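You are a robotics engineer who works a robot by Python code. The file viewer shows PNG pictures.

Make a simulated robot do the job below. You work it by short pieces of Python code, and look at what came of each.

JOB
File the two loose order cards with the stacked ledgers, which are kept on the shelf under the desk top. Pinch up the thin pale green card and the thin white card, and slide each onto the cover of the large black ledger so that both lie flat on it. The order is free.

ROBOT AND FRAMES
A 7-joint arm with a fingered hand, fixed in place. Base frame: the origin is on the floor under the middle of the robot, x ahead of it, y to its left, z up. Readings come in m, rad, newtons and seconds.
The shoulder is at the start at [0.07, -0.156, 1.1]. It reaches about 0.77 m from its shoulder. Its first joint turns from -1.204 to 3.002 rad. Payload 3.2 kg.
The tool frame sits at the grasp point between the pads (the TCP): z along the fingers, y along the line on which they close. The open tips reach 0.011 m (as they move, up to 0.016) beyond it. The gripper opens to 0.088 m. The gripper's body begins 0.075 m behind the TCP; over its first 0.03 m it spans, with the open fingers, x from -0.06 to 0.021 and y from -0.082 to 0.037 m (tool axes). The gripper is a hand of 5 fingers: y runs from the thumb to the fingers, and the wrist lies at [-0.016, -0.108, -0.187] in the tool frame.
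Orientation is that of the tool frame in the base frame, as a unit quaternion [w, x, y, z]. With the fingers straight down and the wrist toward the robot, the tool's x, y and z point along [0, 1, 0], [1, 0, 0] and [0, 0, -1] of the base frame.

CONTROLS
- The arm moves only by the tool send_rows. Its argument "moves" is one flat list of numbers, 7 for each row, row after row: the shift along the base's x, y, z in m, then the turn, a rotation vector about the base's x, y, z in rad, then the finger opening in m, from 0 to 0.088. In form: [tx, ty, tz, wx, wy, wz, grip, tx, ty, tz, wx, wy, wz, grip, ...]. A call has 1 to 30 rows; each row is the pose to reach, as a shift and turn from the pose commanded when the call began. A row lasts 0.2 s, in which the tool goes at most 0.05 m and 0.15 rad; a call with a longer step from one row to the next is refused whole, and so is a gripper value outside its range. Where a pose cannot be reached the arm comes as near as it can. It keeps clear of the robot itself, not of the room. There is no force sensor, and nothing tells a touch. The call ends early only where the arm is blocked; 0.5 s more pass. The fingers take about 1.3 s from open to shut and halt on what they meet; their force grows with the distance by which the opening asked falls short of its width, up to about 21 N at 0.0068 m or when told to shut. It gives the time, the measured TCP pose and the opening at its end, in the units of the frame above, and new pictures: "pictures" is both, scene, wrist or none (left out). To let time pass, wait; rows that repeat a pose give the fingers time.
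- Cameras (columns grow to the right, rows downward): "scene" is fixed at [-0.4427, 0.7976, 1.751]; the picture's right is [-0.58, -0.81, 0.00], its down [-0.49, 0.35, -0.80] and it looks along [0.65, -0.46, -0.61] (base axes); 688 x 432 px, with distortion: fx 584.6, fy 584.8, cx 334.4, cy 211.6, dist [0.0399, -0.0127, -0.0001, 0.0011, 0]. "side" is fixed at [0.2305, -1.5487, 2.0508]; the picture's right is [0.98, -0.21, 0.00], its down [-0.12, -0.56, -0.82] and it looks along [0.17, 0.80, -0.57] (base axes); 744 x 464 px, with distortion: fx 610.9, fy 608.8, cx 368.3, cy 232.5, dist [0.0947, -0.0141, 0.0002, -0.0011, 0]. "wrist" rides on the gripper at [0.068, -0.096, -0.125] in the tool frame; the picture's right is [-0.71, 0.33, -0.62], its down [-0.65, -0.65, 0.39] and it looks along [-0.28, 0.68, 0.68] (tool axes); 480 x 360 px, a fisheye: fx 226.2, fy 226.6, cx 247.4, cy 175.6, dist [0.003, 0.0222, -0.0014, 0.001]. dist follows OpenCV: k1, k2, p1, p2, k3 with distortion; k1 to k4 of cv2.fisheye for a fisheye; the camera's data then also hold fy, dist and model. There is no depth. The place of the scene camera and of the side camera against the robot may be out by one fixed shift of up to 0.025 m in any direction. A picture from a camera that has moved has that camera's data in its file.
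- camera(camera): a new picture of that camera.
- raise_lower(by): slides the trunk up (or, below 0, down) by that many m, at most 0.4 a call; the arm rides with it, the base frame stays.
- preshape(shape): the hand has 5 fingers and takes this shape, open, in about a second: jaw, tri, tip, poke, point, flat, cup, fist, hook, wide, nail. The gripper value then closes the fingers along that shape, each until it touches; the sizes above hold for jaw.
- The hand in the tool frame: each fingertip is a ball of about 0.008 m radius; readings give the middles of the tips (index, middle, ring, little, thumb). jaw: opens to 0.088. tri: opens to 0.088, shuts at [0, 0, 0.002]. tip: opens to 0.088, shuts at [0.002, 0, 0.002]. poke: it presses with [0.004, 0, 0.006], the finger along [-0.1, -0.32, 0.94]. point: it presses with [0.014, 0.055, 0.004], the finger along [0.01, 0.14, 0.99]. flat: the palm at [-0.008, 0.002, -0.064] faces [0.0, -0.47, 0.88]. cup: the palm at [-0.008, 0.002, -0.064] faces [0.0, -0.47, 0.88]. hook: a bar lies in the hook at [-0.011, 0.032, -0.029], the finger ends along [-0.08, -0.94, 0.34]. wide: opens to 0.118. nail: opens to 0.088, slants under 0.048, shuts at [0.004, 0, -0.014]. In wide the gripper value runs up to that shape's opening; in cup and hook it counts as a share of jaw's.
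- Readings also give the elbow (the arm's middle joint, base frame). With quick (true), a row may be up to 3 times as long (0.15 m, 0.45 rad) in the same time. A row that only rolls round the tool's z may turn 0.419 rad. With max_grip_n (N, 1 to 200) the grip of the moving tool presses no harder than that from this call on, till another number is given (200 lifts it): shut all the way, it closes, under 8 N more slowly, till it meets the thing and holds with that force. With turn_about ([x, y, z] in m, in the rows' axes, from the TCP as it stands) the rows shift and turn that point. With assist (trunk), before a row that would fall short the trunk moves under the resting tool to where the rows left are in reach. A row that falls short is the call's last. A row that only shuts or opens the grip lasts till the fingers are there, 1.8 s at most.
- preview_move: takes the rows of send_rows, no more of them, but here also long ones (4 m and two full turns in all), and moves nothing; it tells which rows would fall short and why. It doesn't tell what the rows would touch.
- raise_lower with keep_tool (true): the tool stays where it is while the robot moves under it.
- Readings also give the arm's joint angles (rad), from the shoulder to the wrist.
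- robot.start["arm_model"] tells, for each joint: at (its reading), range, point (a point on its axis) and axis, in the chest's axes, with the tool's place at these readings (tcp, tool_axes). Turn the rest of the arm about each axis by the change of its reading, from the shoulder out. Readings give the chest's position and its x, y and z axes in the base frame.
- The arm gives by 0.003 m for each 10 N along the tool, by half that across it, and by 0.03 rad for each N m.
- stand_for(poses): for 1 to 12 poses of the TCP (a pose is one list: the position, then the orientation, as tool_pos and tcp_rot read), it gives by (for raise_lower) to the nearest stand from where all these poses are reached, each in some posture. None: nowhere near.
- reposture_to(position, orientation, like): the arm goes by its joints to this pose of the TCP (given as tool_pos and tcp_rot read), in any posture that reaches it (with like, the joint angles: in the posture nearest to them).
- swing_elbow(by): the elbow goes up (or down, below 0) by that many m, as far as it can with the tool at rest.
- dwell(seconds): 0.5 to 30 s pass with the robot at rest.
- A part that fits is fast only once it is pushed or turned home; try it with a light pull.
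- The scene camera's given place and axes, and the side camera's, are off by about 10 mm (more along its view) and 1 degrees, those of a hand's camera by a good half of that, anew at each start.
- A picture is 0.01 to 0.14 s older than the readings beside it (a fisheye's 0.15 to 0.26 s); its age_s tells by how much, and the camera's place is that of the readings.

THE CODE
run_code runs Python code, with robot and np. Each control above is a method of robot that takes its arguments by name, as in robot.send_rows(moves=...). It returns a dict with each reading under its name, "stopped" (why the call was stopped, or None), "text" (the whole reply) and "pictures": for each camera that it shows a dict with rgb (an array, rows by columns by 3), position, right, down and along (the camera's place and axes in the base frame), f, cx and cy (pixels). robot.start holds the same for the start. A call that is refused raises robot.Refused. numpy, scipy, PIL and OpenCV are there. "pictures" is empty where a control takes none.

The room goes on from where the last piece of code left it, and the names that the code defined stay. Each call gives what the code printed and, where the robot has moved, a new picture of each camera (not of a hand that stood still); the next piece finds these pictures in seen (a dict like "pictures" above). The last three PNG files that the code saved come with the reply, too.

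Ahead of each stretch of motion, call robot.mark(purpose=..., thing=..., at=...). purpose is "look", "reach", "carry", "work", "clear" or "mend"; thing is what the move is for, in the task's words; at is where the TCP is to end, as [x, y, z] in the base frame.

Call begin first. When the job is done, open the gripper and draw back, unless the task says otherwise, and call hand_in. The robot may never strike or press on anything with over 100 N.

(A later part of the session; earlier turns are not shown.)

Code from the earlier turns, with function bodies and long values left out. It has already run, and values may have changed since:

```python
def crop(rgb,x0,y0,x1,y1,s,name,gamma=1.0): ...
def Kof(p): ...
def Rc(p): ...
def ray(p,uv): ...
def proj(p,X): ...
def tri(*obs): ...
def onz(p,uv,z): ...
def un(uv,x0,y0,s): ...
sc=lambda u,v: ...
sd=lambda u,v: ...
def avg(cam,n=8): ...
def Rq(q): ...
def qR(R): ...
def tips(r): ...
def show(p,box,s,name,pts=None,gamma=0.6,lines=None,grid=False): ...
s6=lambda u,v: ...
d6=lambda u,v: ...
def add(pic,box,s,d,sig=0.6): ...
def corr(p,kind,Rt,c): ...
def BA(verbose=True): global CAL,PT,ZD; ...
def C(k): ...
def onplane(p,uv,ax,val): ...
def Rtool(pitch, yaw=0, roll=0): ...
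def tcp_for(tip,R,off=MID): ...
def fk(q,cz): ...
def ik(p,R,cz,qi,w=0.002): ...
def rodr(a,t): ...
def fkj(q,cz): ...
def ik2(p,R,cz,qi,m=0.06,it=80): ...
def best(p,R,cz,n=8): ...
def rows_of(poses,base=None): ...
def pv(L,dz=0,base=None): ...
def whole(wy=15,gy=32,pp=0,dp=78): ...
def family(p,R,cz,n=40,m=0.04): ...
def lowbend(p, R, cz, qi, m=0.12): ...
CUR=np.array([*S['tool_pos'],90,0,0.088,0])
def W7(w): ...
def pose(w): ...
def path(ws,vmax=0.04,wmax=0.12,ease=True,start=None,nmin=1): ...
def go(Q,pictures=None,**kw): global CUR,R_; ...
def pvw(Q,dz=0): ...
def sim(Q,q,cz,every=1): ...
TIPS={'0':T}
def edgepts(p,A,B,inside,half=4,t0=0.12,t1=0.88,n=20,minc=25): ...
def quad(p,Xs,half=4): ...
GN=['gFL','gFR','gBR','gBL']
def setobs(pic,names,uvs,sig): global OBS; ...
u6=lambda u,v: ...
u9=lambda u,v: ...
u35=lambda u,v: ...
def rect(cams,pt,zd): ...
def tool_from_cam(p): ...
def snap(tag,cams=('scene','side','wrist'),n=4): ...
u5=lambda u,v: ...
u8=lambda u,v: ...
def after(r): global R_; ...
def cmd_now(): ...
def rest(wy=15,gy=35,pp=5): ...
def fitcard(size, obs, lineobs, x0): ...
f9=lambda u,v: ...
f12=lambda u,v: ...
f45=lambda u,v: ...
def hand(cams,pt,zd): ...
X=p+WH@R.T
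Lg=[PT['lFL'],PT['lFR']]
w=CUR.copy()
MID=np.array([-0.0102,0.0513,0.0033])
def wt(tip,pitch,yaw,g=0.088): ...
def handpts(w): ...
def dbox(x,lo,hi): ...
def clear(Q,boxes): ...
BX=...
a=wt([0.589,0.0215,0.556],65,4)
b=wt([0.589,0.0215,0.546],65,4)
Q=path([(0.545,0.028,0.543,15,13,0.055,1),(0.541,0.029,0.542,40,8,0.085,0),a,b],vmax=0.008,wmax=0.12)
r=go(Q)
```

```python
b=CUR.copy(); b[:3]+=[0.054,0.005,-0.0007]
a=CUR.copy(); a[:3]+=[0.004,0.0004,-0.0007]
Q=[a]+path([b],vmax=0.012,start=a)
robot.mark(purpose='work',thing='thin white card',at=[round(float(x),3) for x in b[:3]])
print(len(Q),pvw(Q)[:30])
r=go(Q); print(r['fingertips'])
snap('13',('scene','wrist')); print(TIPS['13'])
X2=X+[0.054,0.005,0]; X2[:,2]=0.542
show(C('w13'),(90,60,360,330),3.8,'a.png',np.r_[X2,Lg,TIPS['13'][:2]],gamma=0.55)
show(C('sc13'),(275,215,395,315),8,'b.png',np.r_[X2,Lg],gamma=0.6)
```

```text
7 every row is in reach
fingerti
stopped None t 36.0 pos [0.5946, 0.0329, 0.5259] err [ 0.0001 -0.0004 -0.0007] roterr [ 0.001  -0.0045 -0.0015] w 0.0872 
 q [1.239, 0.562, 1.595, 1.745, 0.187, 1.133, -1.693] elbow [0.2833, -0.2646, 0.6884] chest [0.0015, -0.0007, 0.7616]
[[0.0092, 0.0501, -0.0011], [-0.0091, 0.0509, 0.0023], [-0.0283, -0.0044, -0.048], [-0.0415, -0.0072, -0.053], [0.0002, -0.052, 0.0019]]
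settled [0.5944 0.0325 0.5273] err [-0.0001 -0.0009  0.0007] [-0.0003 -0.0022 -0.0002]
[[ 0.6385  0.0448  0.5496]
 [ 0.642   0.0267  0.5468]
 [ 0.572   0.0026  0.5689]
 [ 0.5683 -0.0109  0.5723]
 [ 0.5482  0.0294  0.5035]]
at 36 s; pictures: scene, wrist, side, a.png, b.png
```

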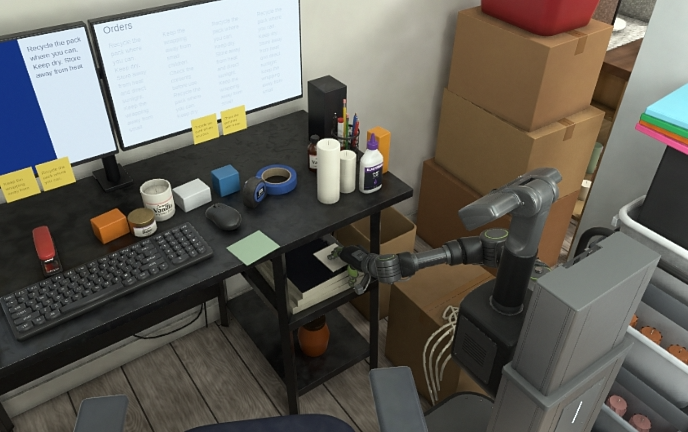

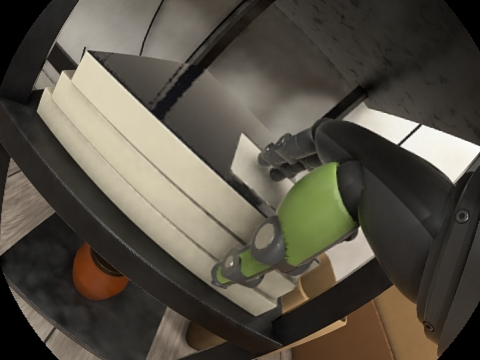

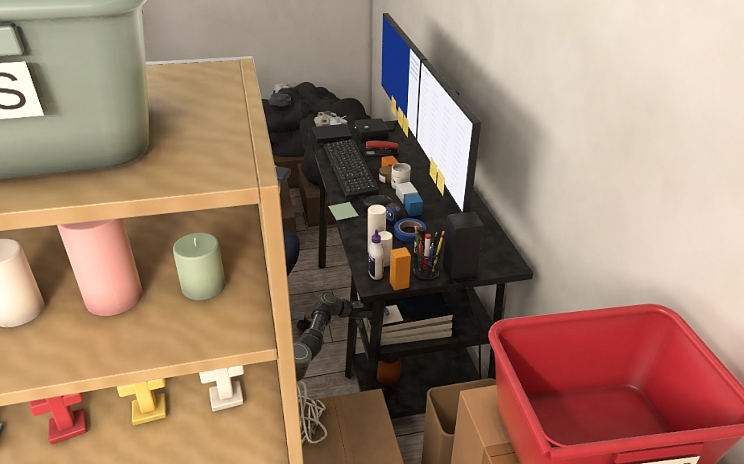

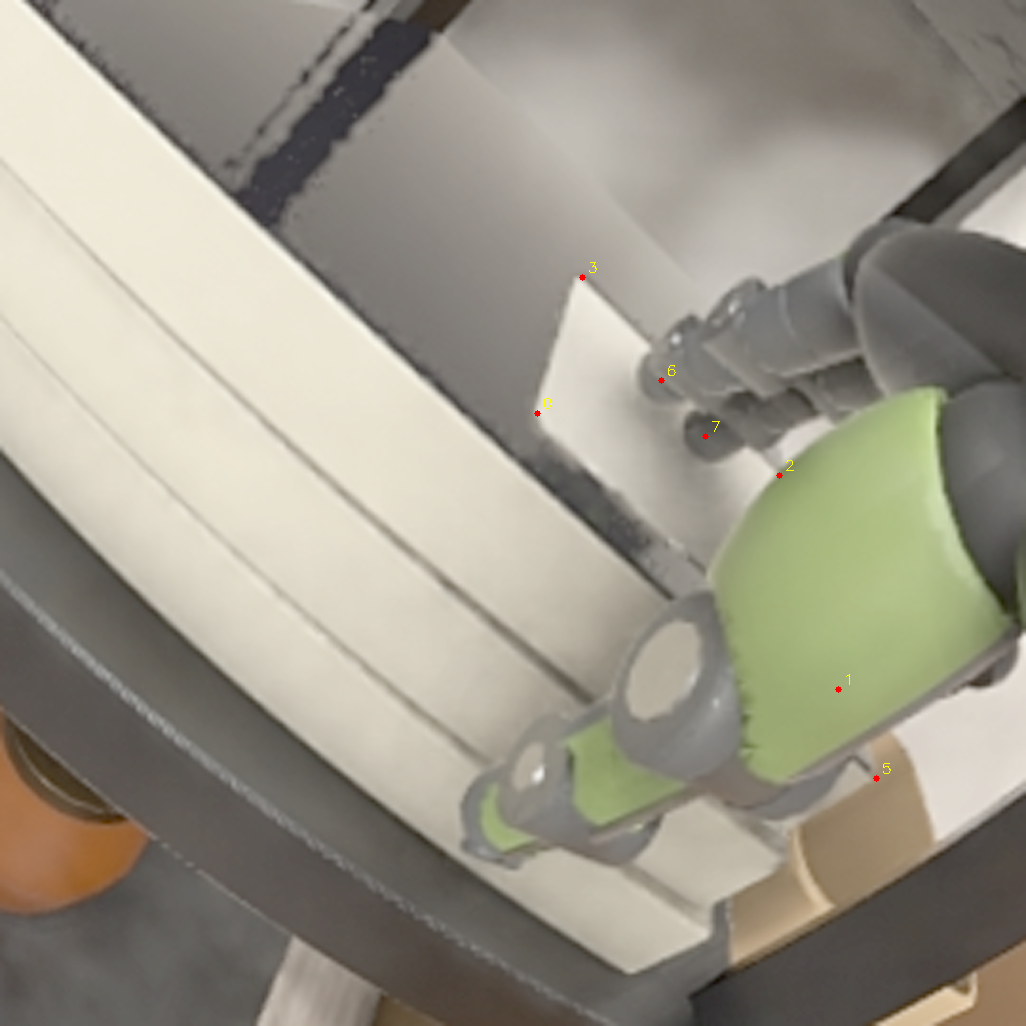

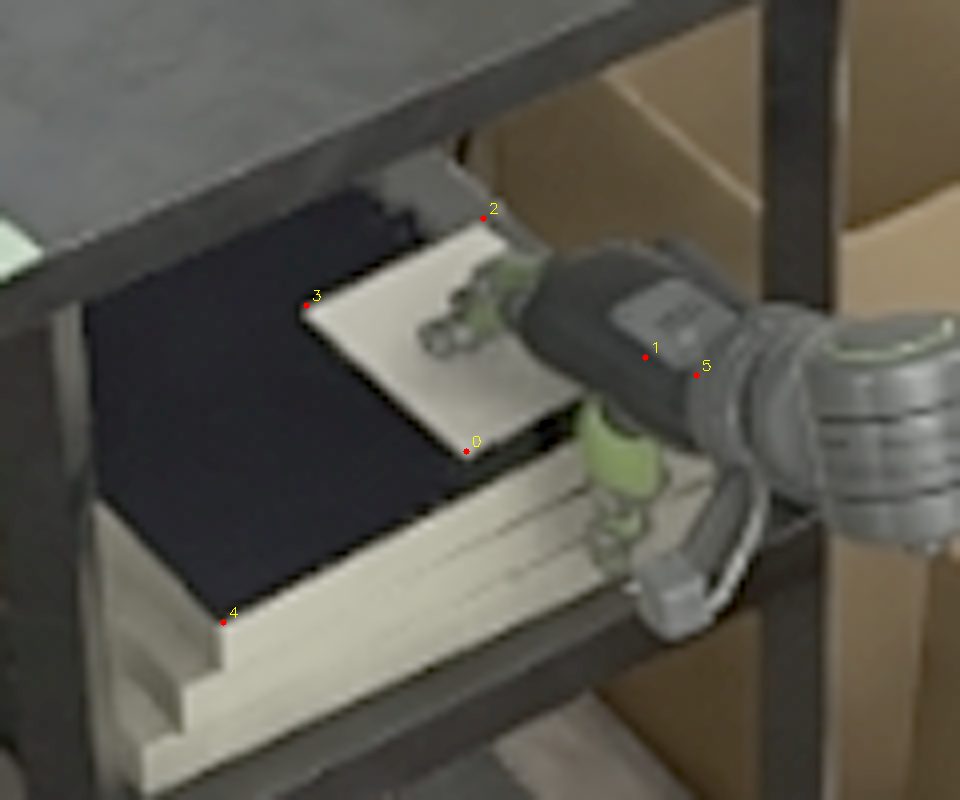

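```python
hov=wt([0.544,0.338,0.823],50,28)
Q=[CUR+np.array([-0.001,0,0.008,0,0,0,0])]
Q+=path([(0.565,0.04,0.55,63,6,.088),(0.50,0.07,0.58,60,10,.088),(0.44,0.145,0.655,56,17,.088),(0.428,0.245,0.765,52,25,.088),(0.455,0.30,0.803,50,28,.088),hov],vmax=0.038,start=Q[0])
BX={'desk':([0.511,-0.15,0.775],[1.07,1.3,0.802]),'green':([0.497,0.283,0.801],[0.6,0.395,0.803]),'ledg':([0.567,-0.04,0.46],[0.87,0.2,0.543]),'legL':([0.54,0.247,0],[0.58,0.285,0.78])}
clear(Q,BX)
for gy,yy in ((20,0.285),(16,0.275),(12,0.26)):
    nxt=[W7(w) for w in[wt([0.544,0.338,0.806],50,28),wt([0.521,yy+0.005,0.806],50,28),(0.493,yy,0.8015,3,gy,.036),(0.418,0.2,0.81,3,gy,0),(0.43,0.14,0.61,2,gy,0),(0.55,0.135,0.541,0,gy,0),wt([0.585,0.13,0.546],65,10),wt([0.64,0.131,0.546],65,10)]]
    print(gy,yy,pvw(Q+nxt)[:150])
```

```text
[ 0.594  0.033  0.535 65.     4.     0.088]  | desk side 0.160 | green idx 0.336 | ledg mid 0.002 | legL idx 0.202
[ 0.577  0.037  0.544 63.751  5.2    0.088]  | desk side 0.151 | green idx 0.324 | ledg mid 0.012 | legL idx 0.194
[ 0.546  0.046  0.558 62.046  7.148  0.088]  | desk side 0.137 | green idx 0.304 | ledg mid 0.028 | legL idx 0.178
[ 0.516  0.06   0.571 60.763  8.873  0.088]  | desk side 0.125 | green idx 0.284 | ledg mid 0.042 | legL idx 0.163
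[ 0.49   0.078  0.588 59.455 10.849  0.088]  | desk side 0.112 | green idx 0.258 | ledg mid 0.066 | legL idx 0.144
[ 0.469  0.098  0.607 58.275 12.828  0.088]  | desk side 0.101 | green idx 0.228 | ledg mid 0.094 | legL idx 0.126
[ 0.451  0.12   0.629 57.18  14.799  0.088]  | desk side 0.093 | green idx 0.196 | ledg mid 0.122 | legL idx 0.110
[ 0.44   0.143  0.653 56.084 16.842  0.088]  | desk side 0.085 | green idx 0.162 | ledg mid 0.150 | legL idx 0.094
[ 0.436  0.167  0.679 55.046 18.883  0.088]  | desk mid 0.068 | green idx 0.126 | ledg mid 0.176 | legL idx 0.080
[ 0.432  0.189  0.706 54.125 20.82   0.088]  | desk mid 0.046 | green idx 0.092 | ledg mid 0.202 | legL idx 0.071
[ 0.429  0.212  0.733 53.234 22.682  0.088]  | desk mid 0.032 | green idx 0.060 | ledg thumb 0.226 | legL mid 0.064
[ 0.428  0.237  0.758 52.297 24.483  0.088]  | desk mid 0.031 | green idx 0.034 | ledg thumb 0.244 | legL mid 0.061
[ 0.432  0.264  0.781 51.2   26.255  0.088]  | desk mid 0.029 | green mid 0.017 | ledg thumb 0.261 | legL mid 0.064
[ 0.447  0.29   0.8   50.171 27.757  0.088]  | desk mid 0.028 | green mid 0.020 | ledg thumb 0.271 | legL mid 0.065
[ 0.472  0.313  0.802 50.    28.     0.088]  | desk mid 0.022 | green mid 0.021 | ledg thumb 0.267 | legL mid 0.062
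[ 0.493  0.324  0.796 50.    28.     0.088]  | desk mid 0.017 | green ringDIP 0.011 | ledg thumb 0.257 | legL litDIP 0.057
[ 0.503  0.328  0.793 50.    28.     0.088]  | desk litDIP 0.011 | green ringDIP 0.004 | ledg thumb 0.251 | legL litDIP 0.047
20 0.285 every row is in reach
fingertips at the last pose, as now bent (base frame): [[0.634, 0.149, 0.549], [0.64, 0.132, 0.546], [0.573, 0.101, 0.569], [0.5
16 0.275 every row is in reach
fingertips at the last pose, as now bent (base frame): [[0.634, 0.149, 0.549], [0.64, 0.132, 0.546], [0.573, 0.101, 0.569], [0.5
12 0.26 every row is in reach
fingertips at the last pose, as now bent (base frame): [[0.634, 0.149, 0.549], [0.64, 0.132, 0.546], [0.573, 0.101, 0.569], [0.5
at 36 s; pictures: scene, wrist, side
```

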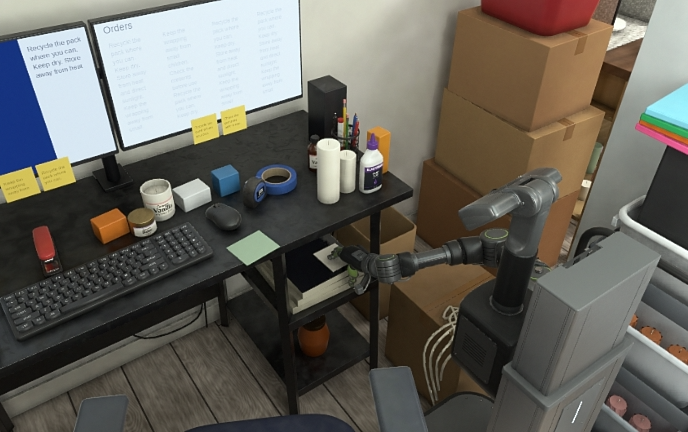

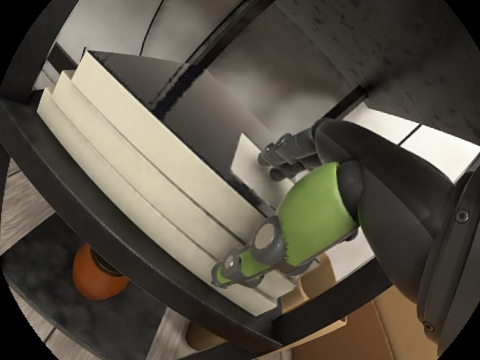

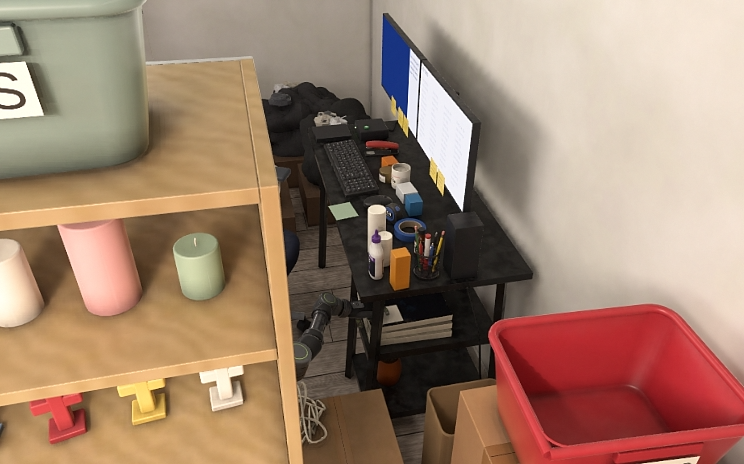

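```python
hov=wt([0.543,0.338,0.823],64,28)
Q0=[CUR+np.array([-0.001,0,0.008,0,0,0,0])]
Q=Q0+path([(0.565,0.04,0.55,65,6,.088),(0.50,0.07,0.58,64,10,.088),(0.438,0.145,0.66,64,17,.088),(0.424,0.24,0.775,64,25,.088),(0.452,0.297,0.814,64,28,.088),hov],vmax=0.038,start=Q0[0])
clear(Q[8:]+[W7(wt([0.543,0.338,0.8065],64,28))],BX)
nxt=[W7(w) for w in[wt([0.543,0.338,0.806],64,28),wt([0.521,0.29,0.806],64,28),(0.493,0.285,0.8015,3,18,.036),(0.418,0.2,0.81,3,18,0),(0.43,0.14,0.61,2,18,0),(0.55,0.135,0.541,0,18,0)]]
t=pvw(Q+nxt); print(t[:150])
if t.startswith('every'):
    robot.mark(purpose='reach',thing='thin pale green card',at=[round(float(x),3) for x in nxt[0][:3]])
    r=go(Q); print(r['fingertips'])
    snap('14'); print(TIPS['14'])
    G=np.array([PT[k] for k in GN])
    show(C('w14'),(120,70,340,290),4.5,'a.png',np.r_[G,TIPS['14'][:2]],gamma=0.6)
    show(C('sc14'),(210,200,380,320),6,'b.png',np.r_[G,X2],gamma=0.6)
```

```text
[ 0.433  0.164  0.684 64.    18.759  0.088]  | desk side 0.067 | green idx 0.129 | ledg mid 0.173 | legL idx 0.080
[ 0.429  0.186  0.712 64.    20.706  0.088]  | desk mid 0.047 | green idx 0.095 | ledg mid 0.200 | legL idx 0.071
[ 0.426  0.207  0.74  64.    22.588  0.088]  | desk mid 0.032 | green idx 0.062 | ledg mid 0.228 | legL mid 0.065
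[ 0.424  0.231  0.767 64.    24.406  0.088]  | desk mid 0.031 | green idx 0.036 | ledg mid 0.256 | legL mid 0.060
[ 0.428  0.257  0.79  64.    26.167  0.088]  | desk mid 0.028 | green mid 0.018 | ledg thumb 0.280 | legL mid 0.063
[ 0.442  0.284  0.81  64.    27.673  0.088]  | desk mid 0.027 | green mid 0.019 | ledg thumb 0.291 | legL mid 0.064
[ 0.466  0.309  0.813 64.    28.     0.088]  | desk mid 0.022 | green mid 0.021 | ledg thumb 0.288 | legL mid 0.062
[ 0.487  0.321  0.807 64.    28.     0.088]  | desk mid 0.016 | green mid 0.015 | ledg thumb 0.277 | legL mid 0.060
[ 0.496  0.325  0.803 64.    28.     0.088]  | desk mid 0.013 | green mid 0.012 | ledg thumb 0.272 | legL litPIP 0.060
[ 0.496  0.325  0.787 64.    28.     0.088]  | desk mid -0.004 | green mid -0.005 | ledg thumb 0.258 | legL litPIP 0.044
every row is in reach
fingertips at the last pose, as now bent (base frame): [[0.546, 0.143, 0.591], [0.556, 0.127, 0.592], [0.513, 0.093, 0.537], [0.
stopped None t 39.8 pos [0.495, 0.3218, 0.8037] err [-0.0012 -0.0029  0.0002] roterr [-0.0017  0.0048  0.0025] w 0.0872 
 q [1.751, -0.319, 1.967, 1.122, 0.698, 1.281, -2.199] elbow [0.2964, -0.0546, 0.8155] chest [0.0007, 0.0009, 0.7629]
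[[0.0092, 0.0501, -0.0011], [-0.0091, 0.0509, 0.0023], [-0.0283, -0.0044, -0.048], [-0.0415, -0.0072, -0.053], [0.0002, -0.052, 0.0019]]
settled [0.4957 0.3215 0.8046] err [-0.0005 -0.0031  0.0011] [-0.0038  0.0065  0.0026]
[[0.5308 0.3508 0.8272]
 [0.5414 0.3356 0.8245]
 [0.4873 0.2849 0.846 ]
 [0.4894 0.2711 0.8493]
 [0.455  0.3    0.7804]]
at 40 s; pictures: scene, wrist, side, a.png, b.png
```

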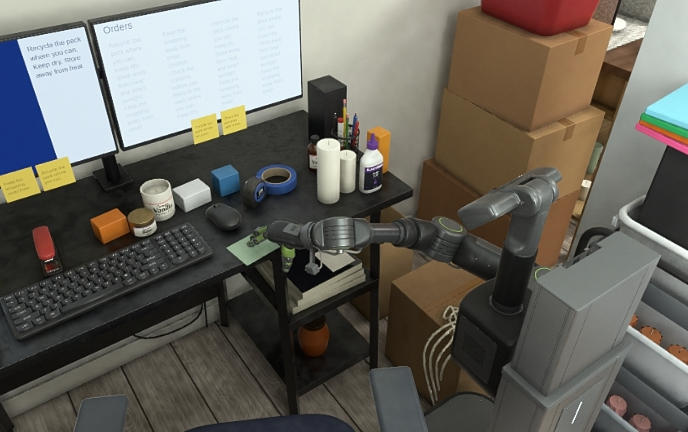

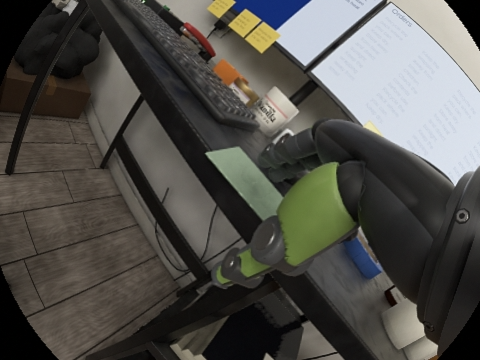

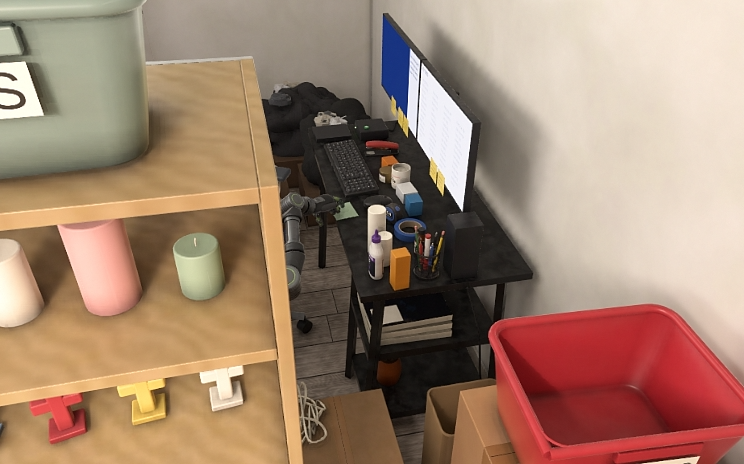

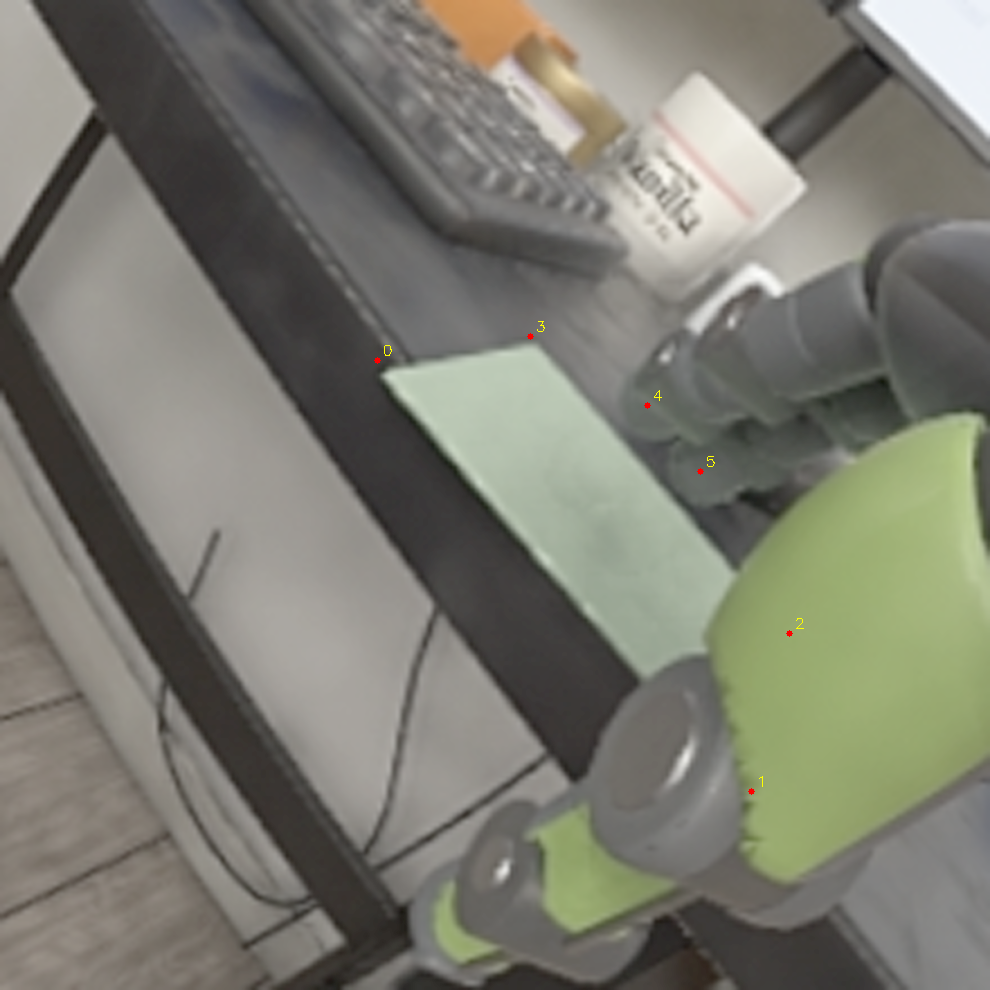

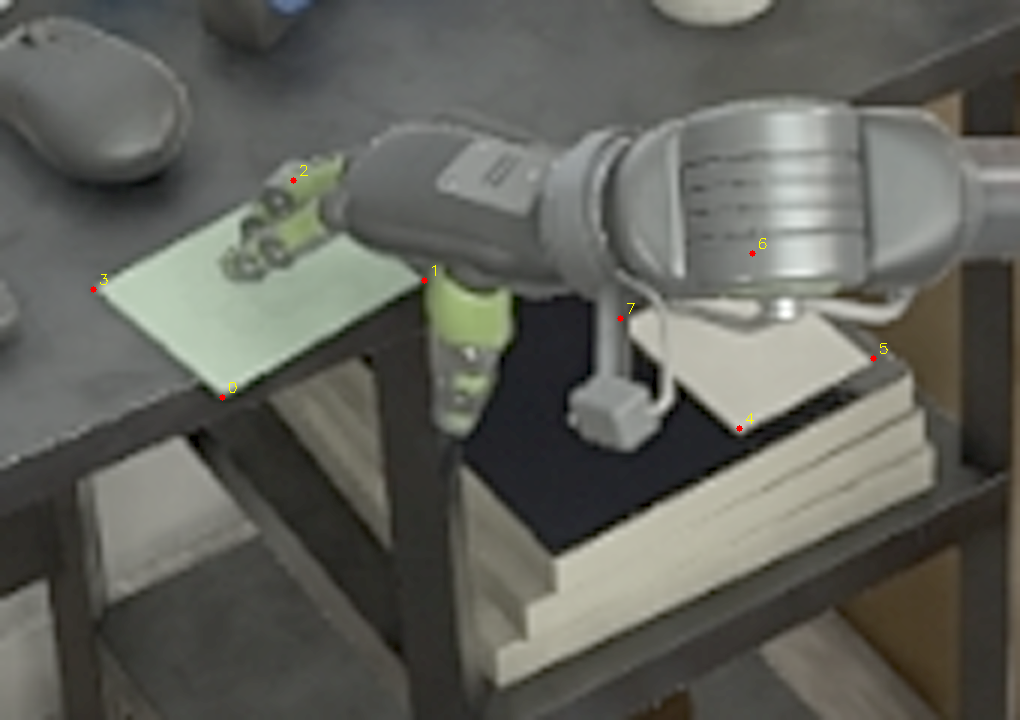

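```python
a=wt([0.5445,0.340,0.8052],64,28); b=wt([0.522,0.29,0.8052],64,28)
Q=path([a],vmax=0.008)+path([b],vmax=0.011,start=a)
print(np.array(Q)[:,:3],pvw(Q)[:30])
robot.mark(purpose='work',thing='thin pale green card',at=[round(float(x),3) for x in b[:3]])
r=go(Q); print(r['fingertips'])
snap('15'); print(TIPS['15'])
G2=G+[-0.0225,-0.05,0]
show(C('w15'),(120,70,340,290),4.5,'a.png',np.r_[G2,TIPS['15'][:2]],gamma=0.6)
show(C('sc15'),(220,200,340,290),8,'b.png',G2,gamma=0.6)
```

```text
[[0.4965 0.3251 0.7996]
 [0.4971 0.3259 0.7927]
 [0.4975 0.3264 0.7878]
 [0.4977 0.3267 0.7857]
 [0.4955 0.3217 0.7857]
 [0.4914 0.3127 0.7857]
 [0.4874 0.3037 0.7857]
 [0.4833 0.2947 0.7857]
 [0.4793 0.2857 0.7857]
 [0.4764 0.2794 0.7857]
 [0.4752 0.2767 0.7857]] every row is in reach
fingerti
stopped None t 42.5 pos [0.4743, 0.275, 0.7875] err [-0.0009 -0.0017  0.0018] roterr [-0.0003 -0.0006  0.0022] w 0.0878 
 q [1.669, -0.099, 1.95, 1.496, 0.681, 1.388, -2.107] elbow [0.3139, -0.1048, 0.797] chest [0.001, -0.0004, 0.7612]
[[0.0092, 0.0501, -0.0011], [-0.0096, 0.0521, 0.0031], [-0.0283, -0.0044, -0.048], [-0.0415, -0.0072, -0.053], [0.0002, -0.052, 0.0019]]
settled [0.4736 0.2737 0.7882] err [-0.0016 -0.003   0.0026] [-0.0015 -0.0007  0.0017]
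[[0.5086 0.3028 0.8112]
 [0.5206 0.2879 0.8083]
 [0.4649 0.237  0.8295]
 [0.4669 0.2231 0.8328]
 [0.4331 0.2522 0.7637]]
at 43 s; pictures: scene, wrist, side, a.png, b.png
```

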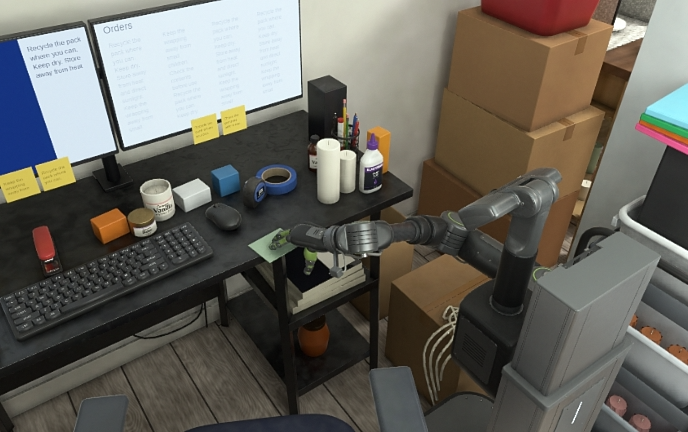

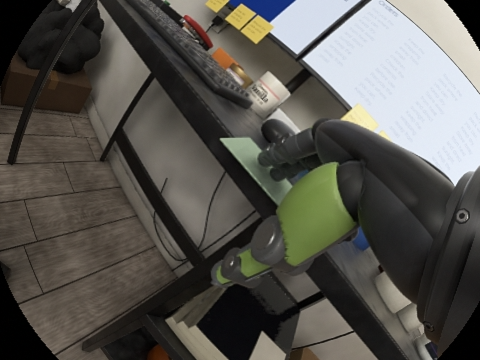

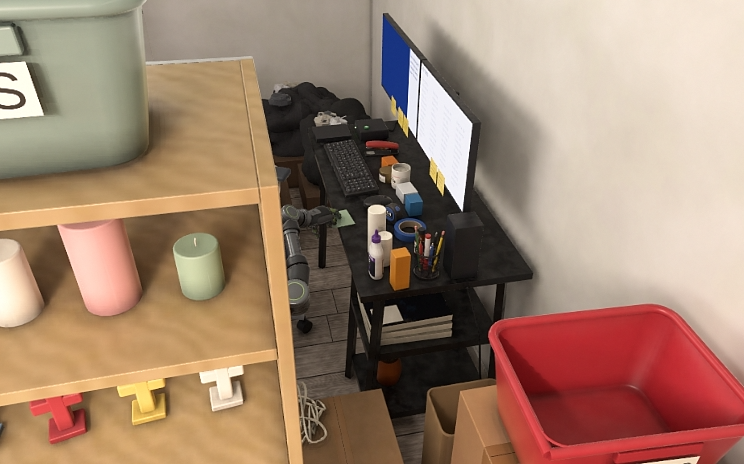

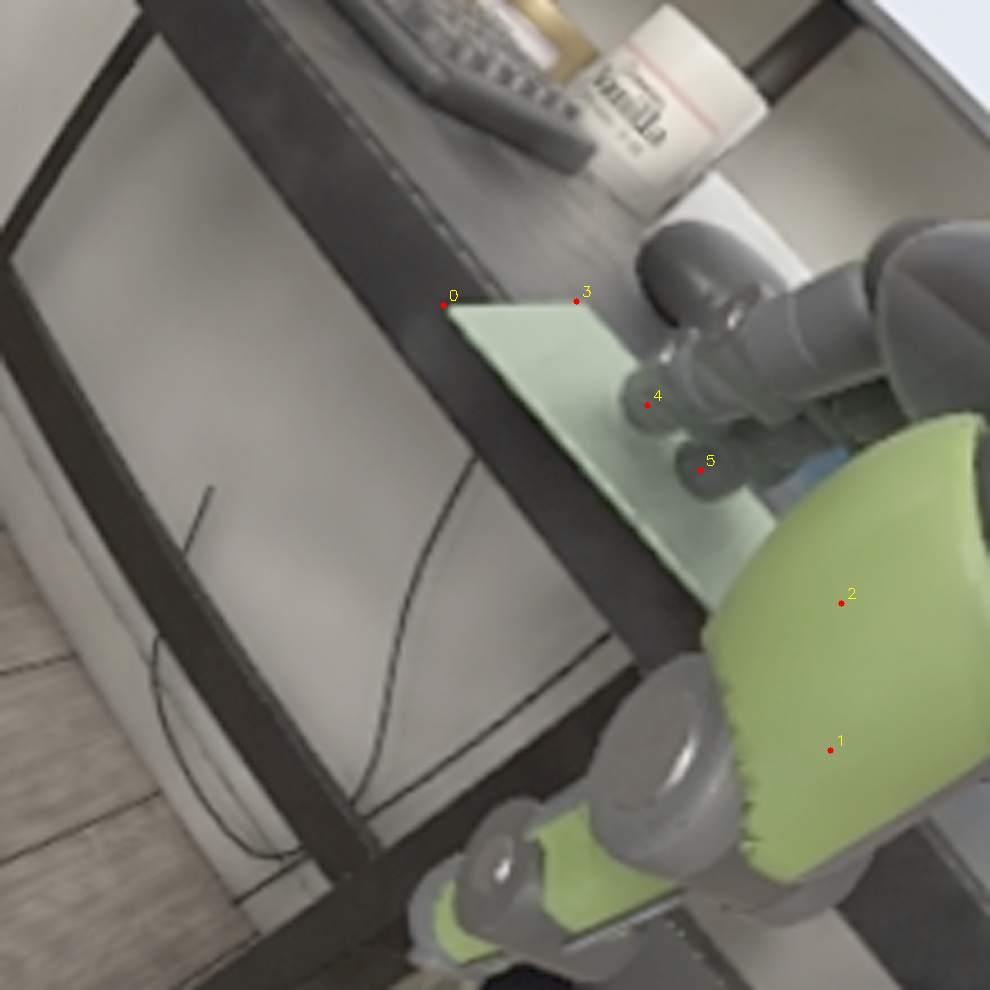

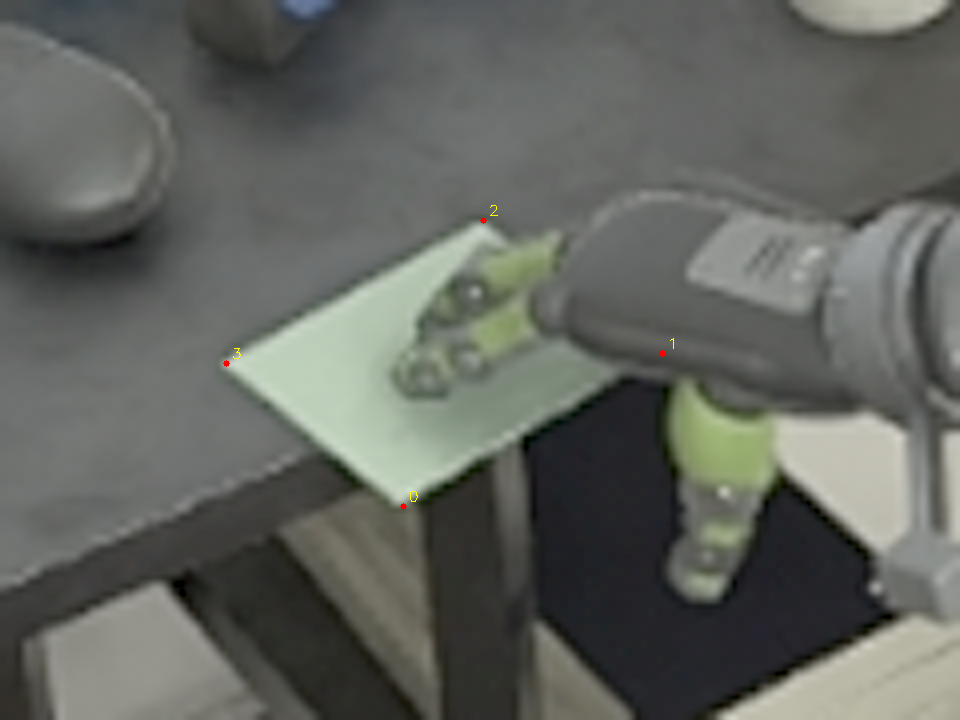

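```python
Q0=[CUR+np.array([-0.001,0.001,0.007,-2,-0.5,0,0])]
Q=Q0+path([(0.471,0.285,0.801,45,23,.084),(0.475,0.291,0.803,25,19.5,.066),(0.4918,0.295,0.802,3,18,.036)],vmax=0.02,wmax=0.115,start=Q0[0])
def cardclear(Q,Xc):
    c=Xc.mean(0); ex=Xc[3]-Xc[0]; ey=Xc[0]-Xc[1]; hx,hy=np.linalg.norm(ex)/2,np.linalg.norm(ey)/2; B=np.array([ex/2/hx,ey/2/hy,[0,0,1]])
    for w in Q:
        H=handpts(w); D={k:dbox(B@(v-c),[-hx,-hy,-.001],[hx,hy,.0005])-0.008 for k,v in H.items()}; k=min(D,key=D.get)
        E={k2:dbox(v,*BX['desk'])-0.008 for k2,v in H.items()}; k2=min(E,key=E.get)
        print(np.round(w[:6],3),k,round(D[k],4),'| desk',k2,round(E[k2],4))
cardclear(Q,G2)
nxt=[W7(w) for w in[(0.48,0.28,0.822,3,18,0),(0.418,0.21,0.81,3,18,0),(0.43,0.15,0.61,2,18,0),(0.55,0.14,0.541,0,18,0)]]
t=pvw(Q+nxt); print(t[:150])
if t.startswith('every'):
    robot.mark(purpose='reach',thing='thin pale green card',at=[0.492,0.295,0.802])
    r=go(Q); print(r['fingertips'])
    snap('16',('scene','wrist')); print(TIPS['16'])
    show(C('w16'),(150,100,350,290),5,'a.png',np.r_[G2,TIPS['16'][[0,1,4]]],gamma=0.6)
    show(C('sc16'),(220,200,340,290),8,'b.png',np.r_[G2,TIPS['16'][[0,1,4]]],gamma=0.6)
```

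```text
[ 0.474  0.278  0.793 62.    27.5    0.088] mid 0.0023 | desk mid 0.0034
[ 0.473  0.279  0.795 58.693 26.505  0.088] mid 0.0071 | desk mid 0.0082
[ 0.472  0.282  0.798 52.644 24.821  0.087] mid 0.015 | desk mid 0.0161
[ 0.471  0.284  0.801 46.544 23.336  0.085] mid 0.021 | desk mid 0.0221
[ 0.471  0.287  0.802 40.402 22.032  0.081] mid 0.0249 | desk mid 0.0262
[ 0.472  0.289  0.803 34.24  20.828  0.076] ringDIP 0.025 | desk mid 0.0289
[ 0.474  0.29   0.803 28.038 19.851  0.069] ringDIP 0.024 | desk mid 0.0303
[ 0.476  0.292  0.803 21.794 19.187  0.062] ringDIP 0.0221 | desk mid 0.0305
[ 0.48   0.293  0.803 15.54  18.633  0.055] ringDIP 0.0184 | desk mid 0.0289
[ 0.486  0.294  0.803  9.275 18.213  0.046] ringDIP 0.0132 | desk thumb 0.0199
[ 0.49   0.295  0.802  4.883 18.038  0.039] ringDIP 0.0089 | desk thumb 0.0127
[ 0.492  0.295  0.802  3.    18.     0.036] ringDIP 0.007 | desk thumb 0.0097
every row is in reach
fingertips at the last pose, as now bent (base frame): [[0.546, 0.148, 0.591], [0.556, 0.131, 0.593], [0.513, 0.098, 0.537], [0.
stopped None t 45.5 pos [0.4927, 0.2948, 0.8011] err [ 0.0009 -0.0002 -0.0009] roterr [-0.0027 -0.0012 -0.0017] w 0.04 
 q [1.593, -0.209, 1.36, 1.443, -0.583, 1.496, -1.264] elbow [0.3099, -0.0758, 0.7652] chest [0.0006, -0.0007, 0.7665]
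[[0.009, 0.0264, 0.0039], [-0.0095, 0.0267, 0.0029], [-0.0283, -0.0044, -0.048], [-0.0415, -0.0072, -0.053], [0.0004, -0.0265, 0.002]]
settled [0.4917 0.2955 0.8038] err [-0.0001  0.0005  0.0018] [-0.0026 -0.0031 -0.0021]
[[0.4939 0.3057 0.83  ]
 [0.4986 0.2878 0.8304]
 [0.4545 0.2538 0.8019]
 [0.4537 0.2396 0.7994]
 [0.4922 0.296  0.7773]]
at 45 s; pictures: scene, wrist, side, a.png, b.png
```

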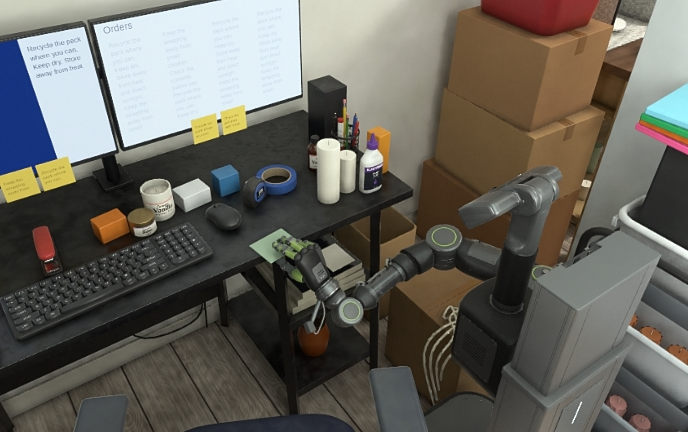

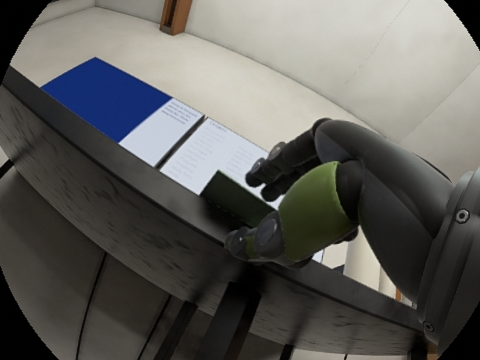

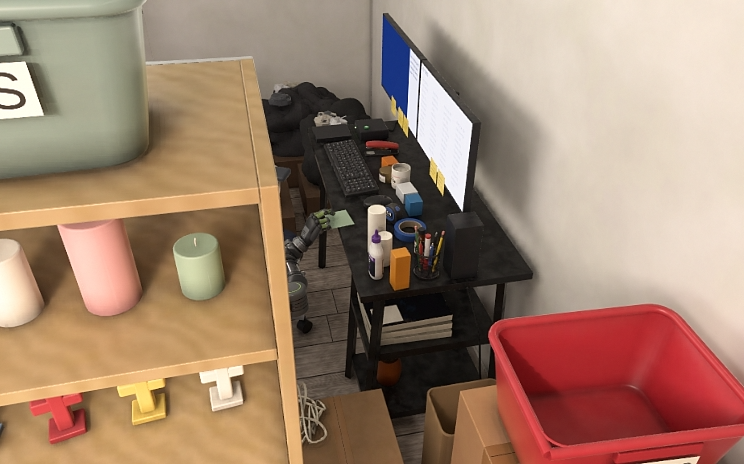

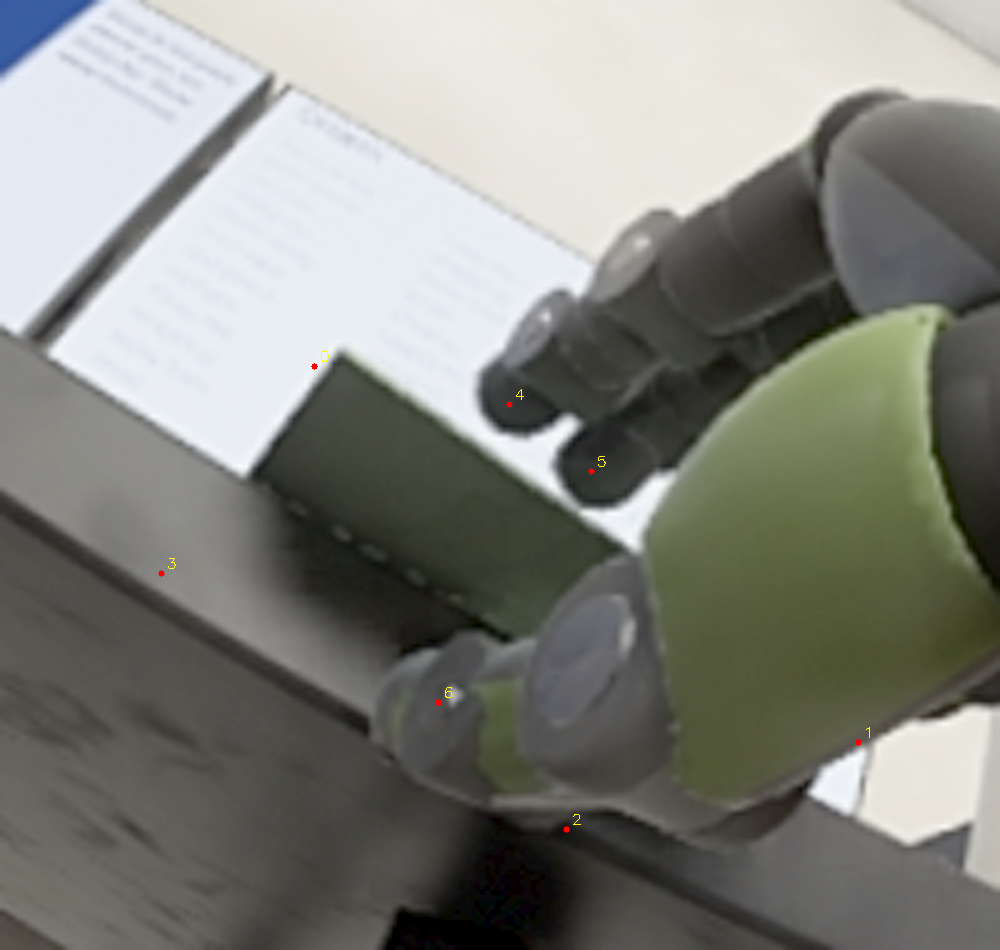

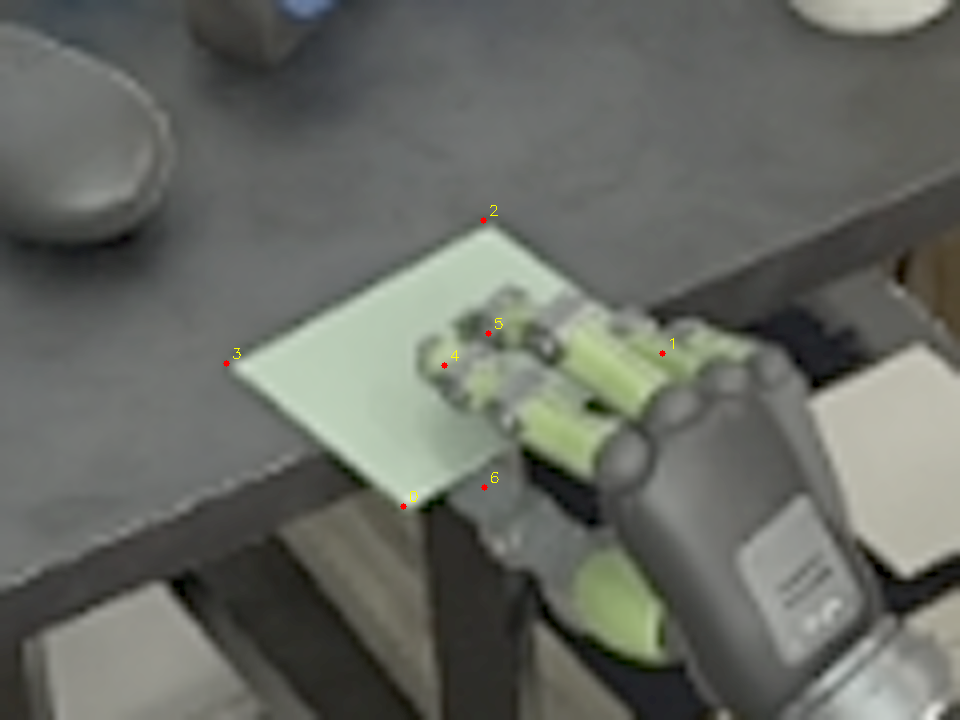

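```python
w=CUR.copy(); w[5]=0
r=go([w],max_grip_n=12); print(r['fingertips'])
robot.mark(purpose='carry',thing='thin pale green card',at=[0.55,0.14,0.541])
Q=path([(0.4913,0.2945,0.811,3,18,0),(0.483,0.287,0.822,3,18,0)],vmax=0.012)
r=go(Q); print(r['fingertips'])
snap('17')
show(C('w17'),(120,120,350,320),4.5,'a.png',gamma=0.5)
show(C('sc17'),(225,195,335,285),9,'b.png',gamma=0.7)
show(C('sd17'),(305,190,385,250),12,'c.png',gamma=0.7)
```

```text
stopped None t 47.6 pos [0.4919, 0.295, 0.8026] err [0.0001 0.     0.0006] roterr [-0.0027 -0.0012 -0.0017] w 0.0026 
 q [1.595, -0.208, 1.361, 1.447, -0.581, 1.496, -1.265] elbow [0.3108, -0.0802, 0.7632] chest [0.0005, -0.0007, 0.7665]
[[0.0088, 0.0136, 0.0015], [-0.0098, 0.0059, 0.0036], [-0.0285, -0.0043, -0.0473], [-0.0415, -0.0072, -0.053], [0.0003, -0.0104, 0.0019]]
stopped None t 49.0 pos [0.4833, 0.2871, 0.8221] err [0.0003 0.0001 0.0001] roterr [-0.0015 -0.0019  0.0014] w 0.0 
 q [1.637, -0.164, 1.396, 1.531, -0.55, 1.506, -1.309] elbow [0.3103, -0.088, 0.7799] chest [0.0005, -0.0008, 0.7665]
[[0.0095, 0.0062, 0.0001], [-0.0133, 0.0019, 0.0026], [-0.0277, -0.0042, -0.0517], [-0.0409, -0.0071, -0.0579], [-0.0016, -0.008, 0.0027]]
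settled [0.4829 0.286  0.8241] err [-0.0001 -0.001   0.0021] [-0.0034 -0.0015 -0.0011]
at 49 s; pictures: scene, wrist, side, a.png, b.png, c.png
```

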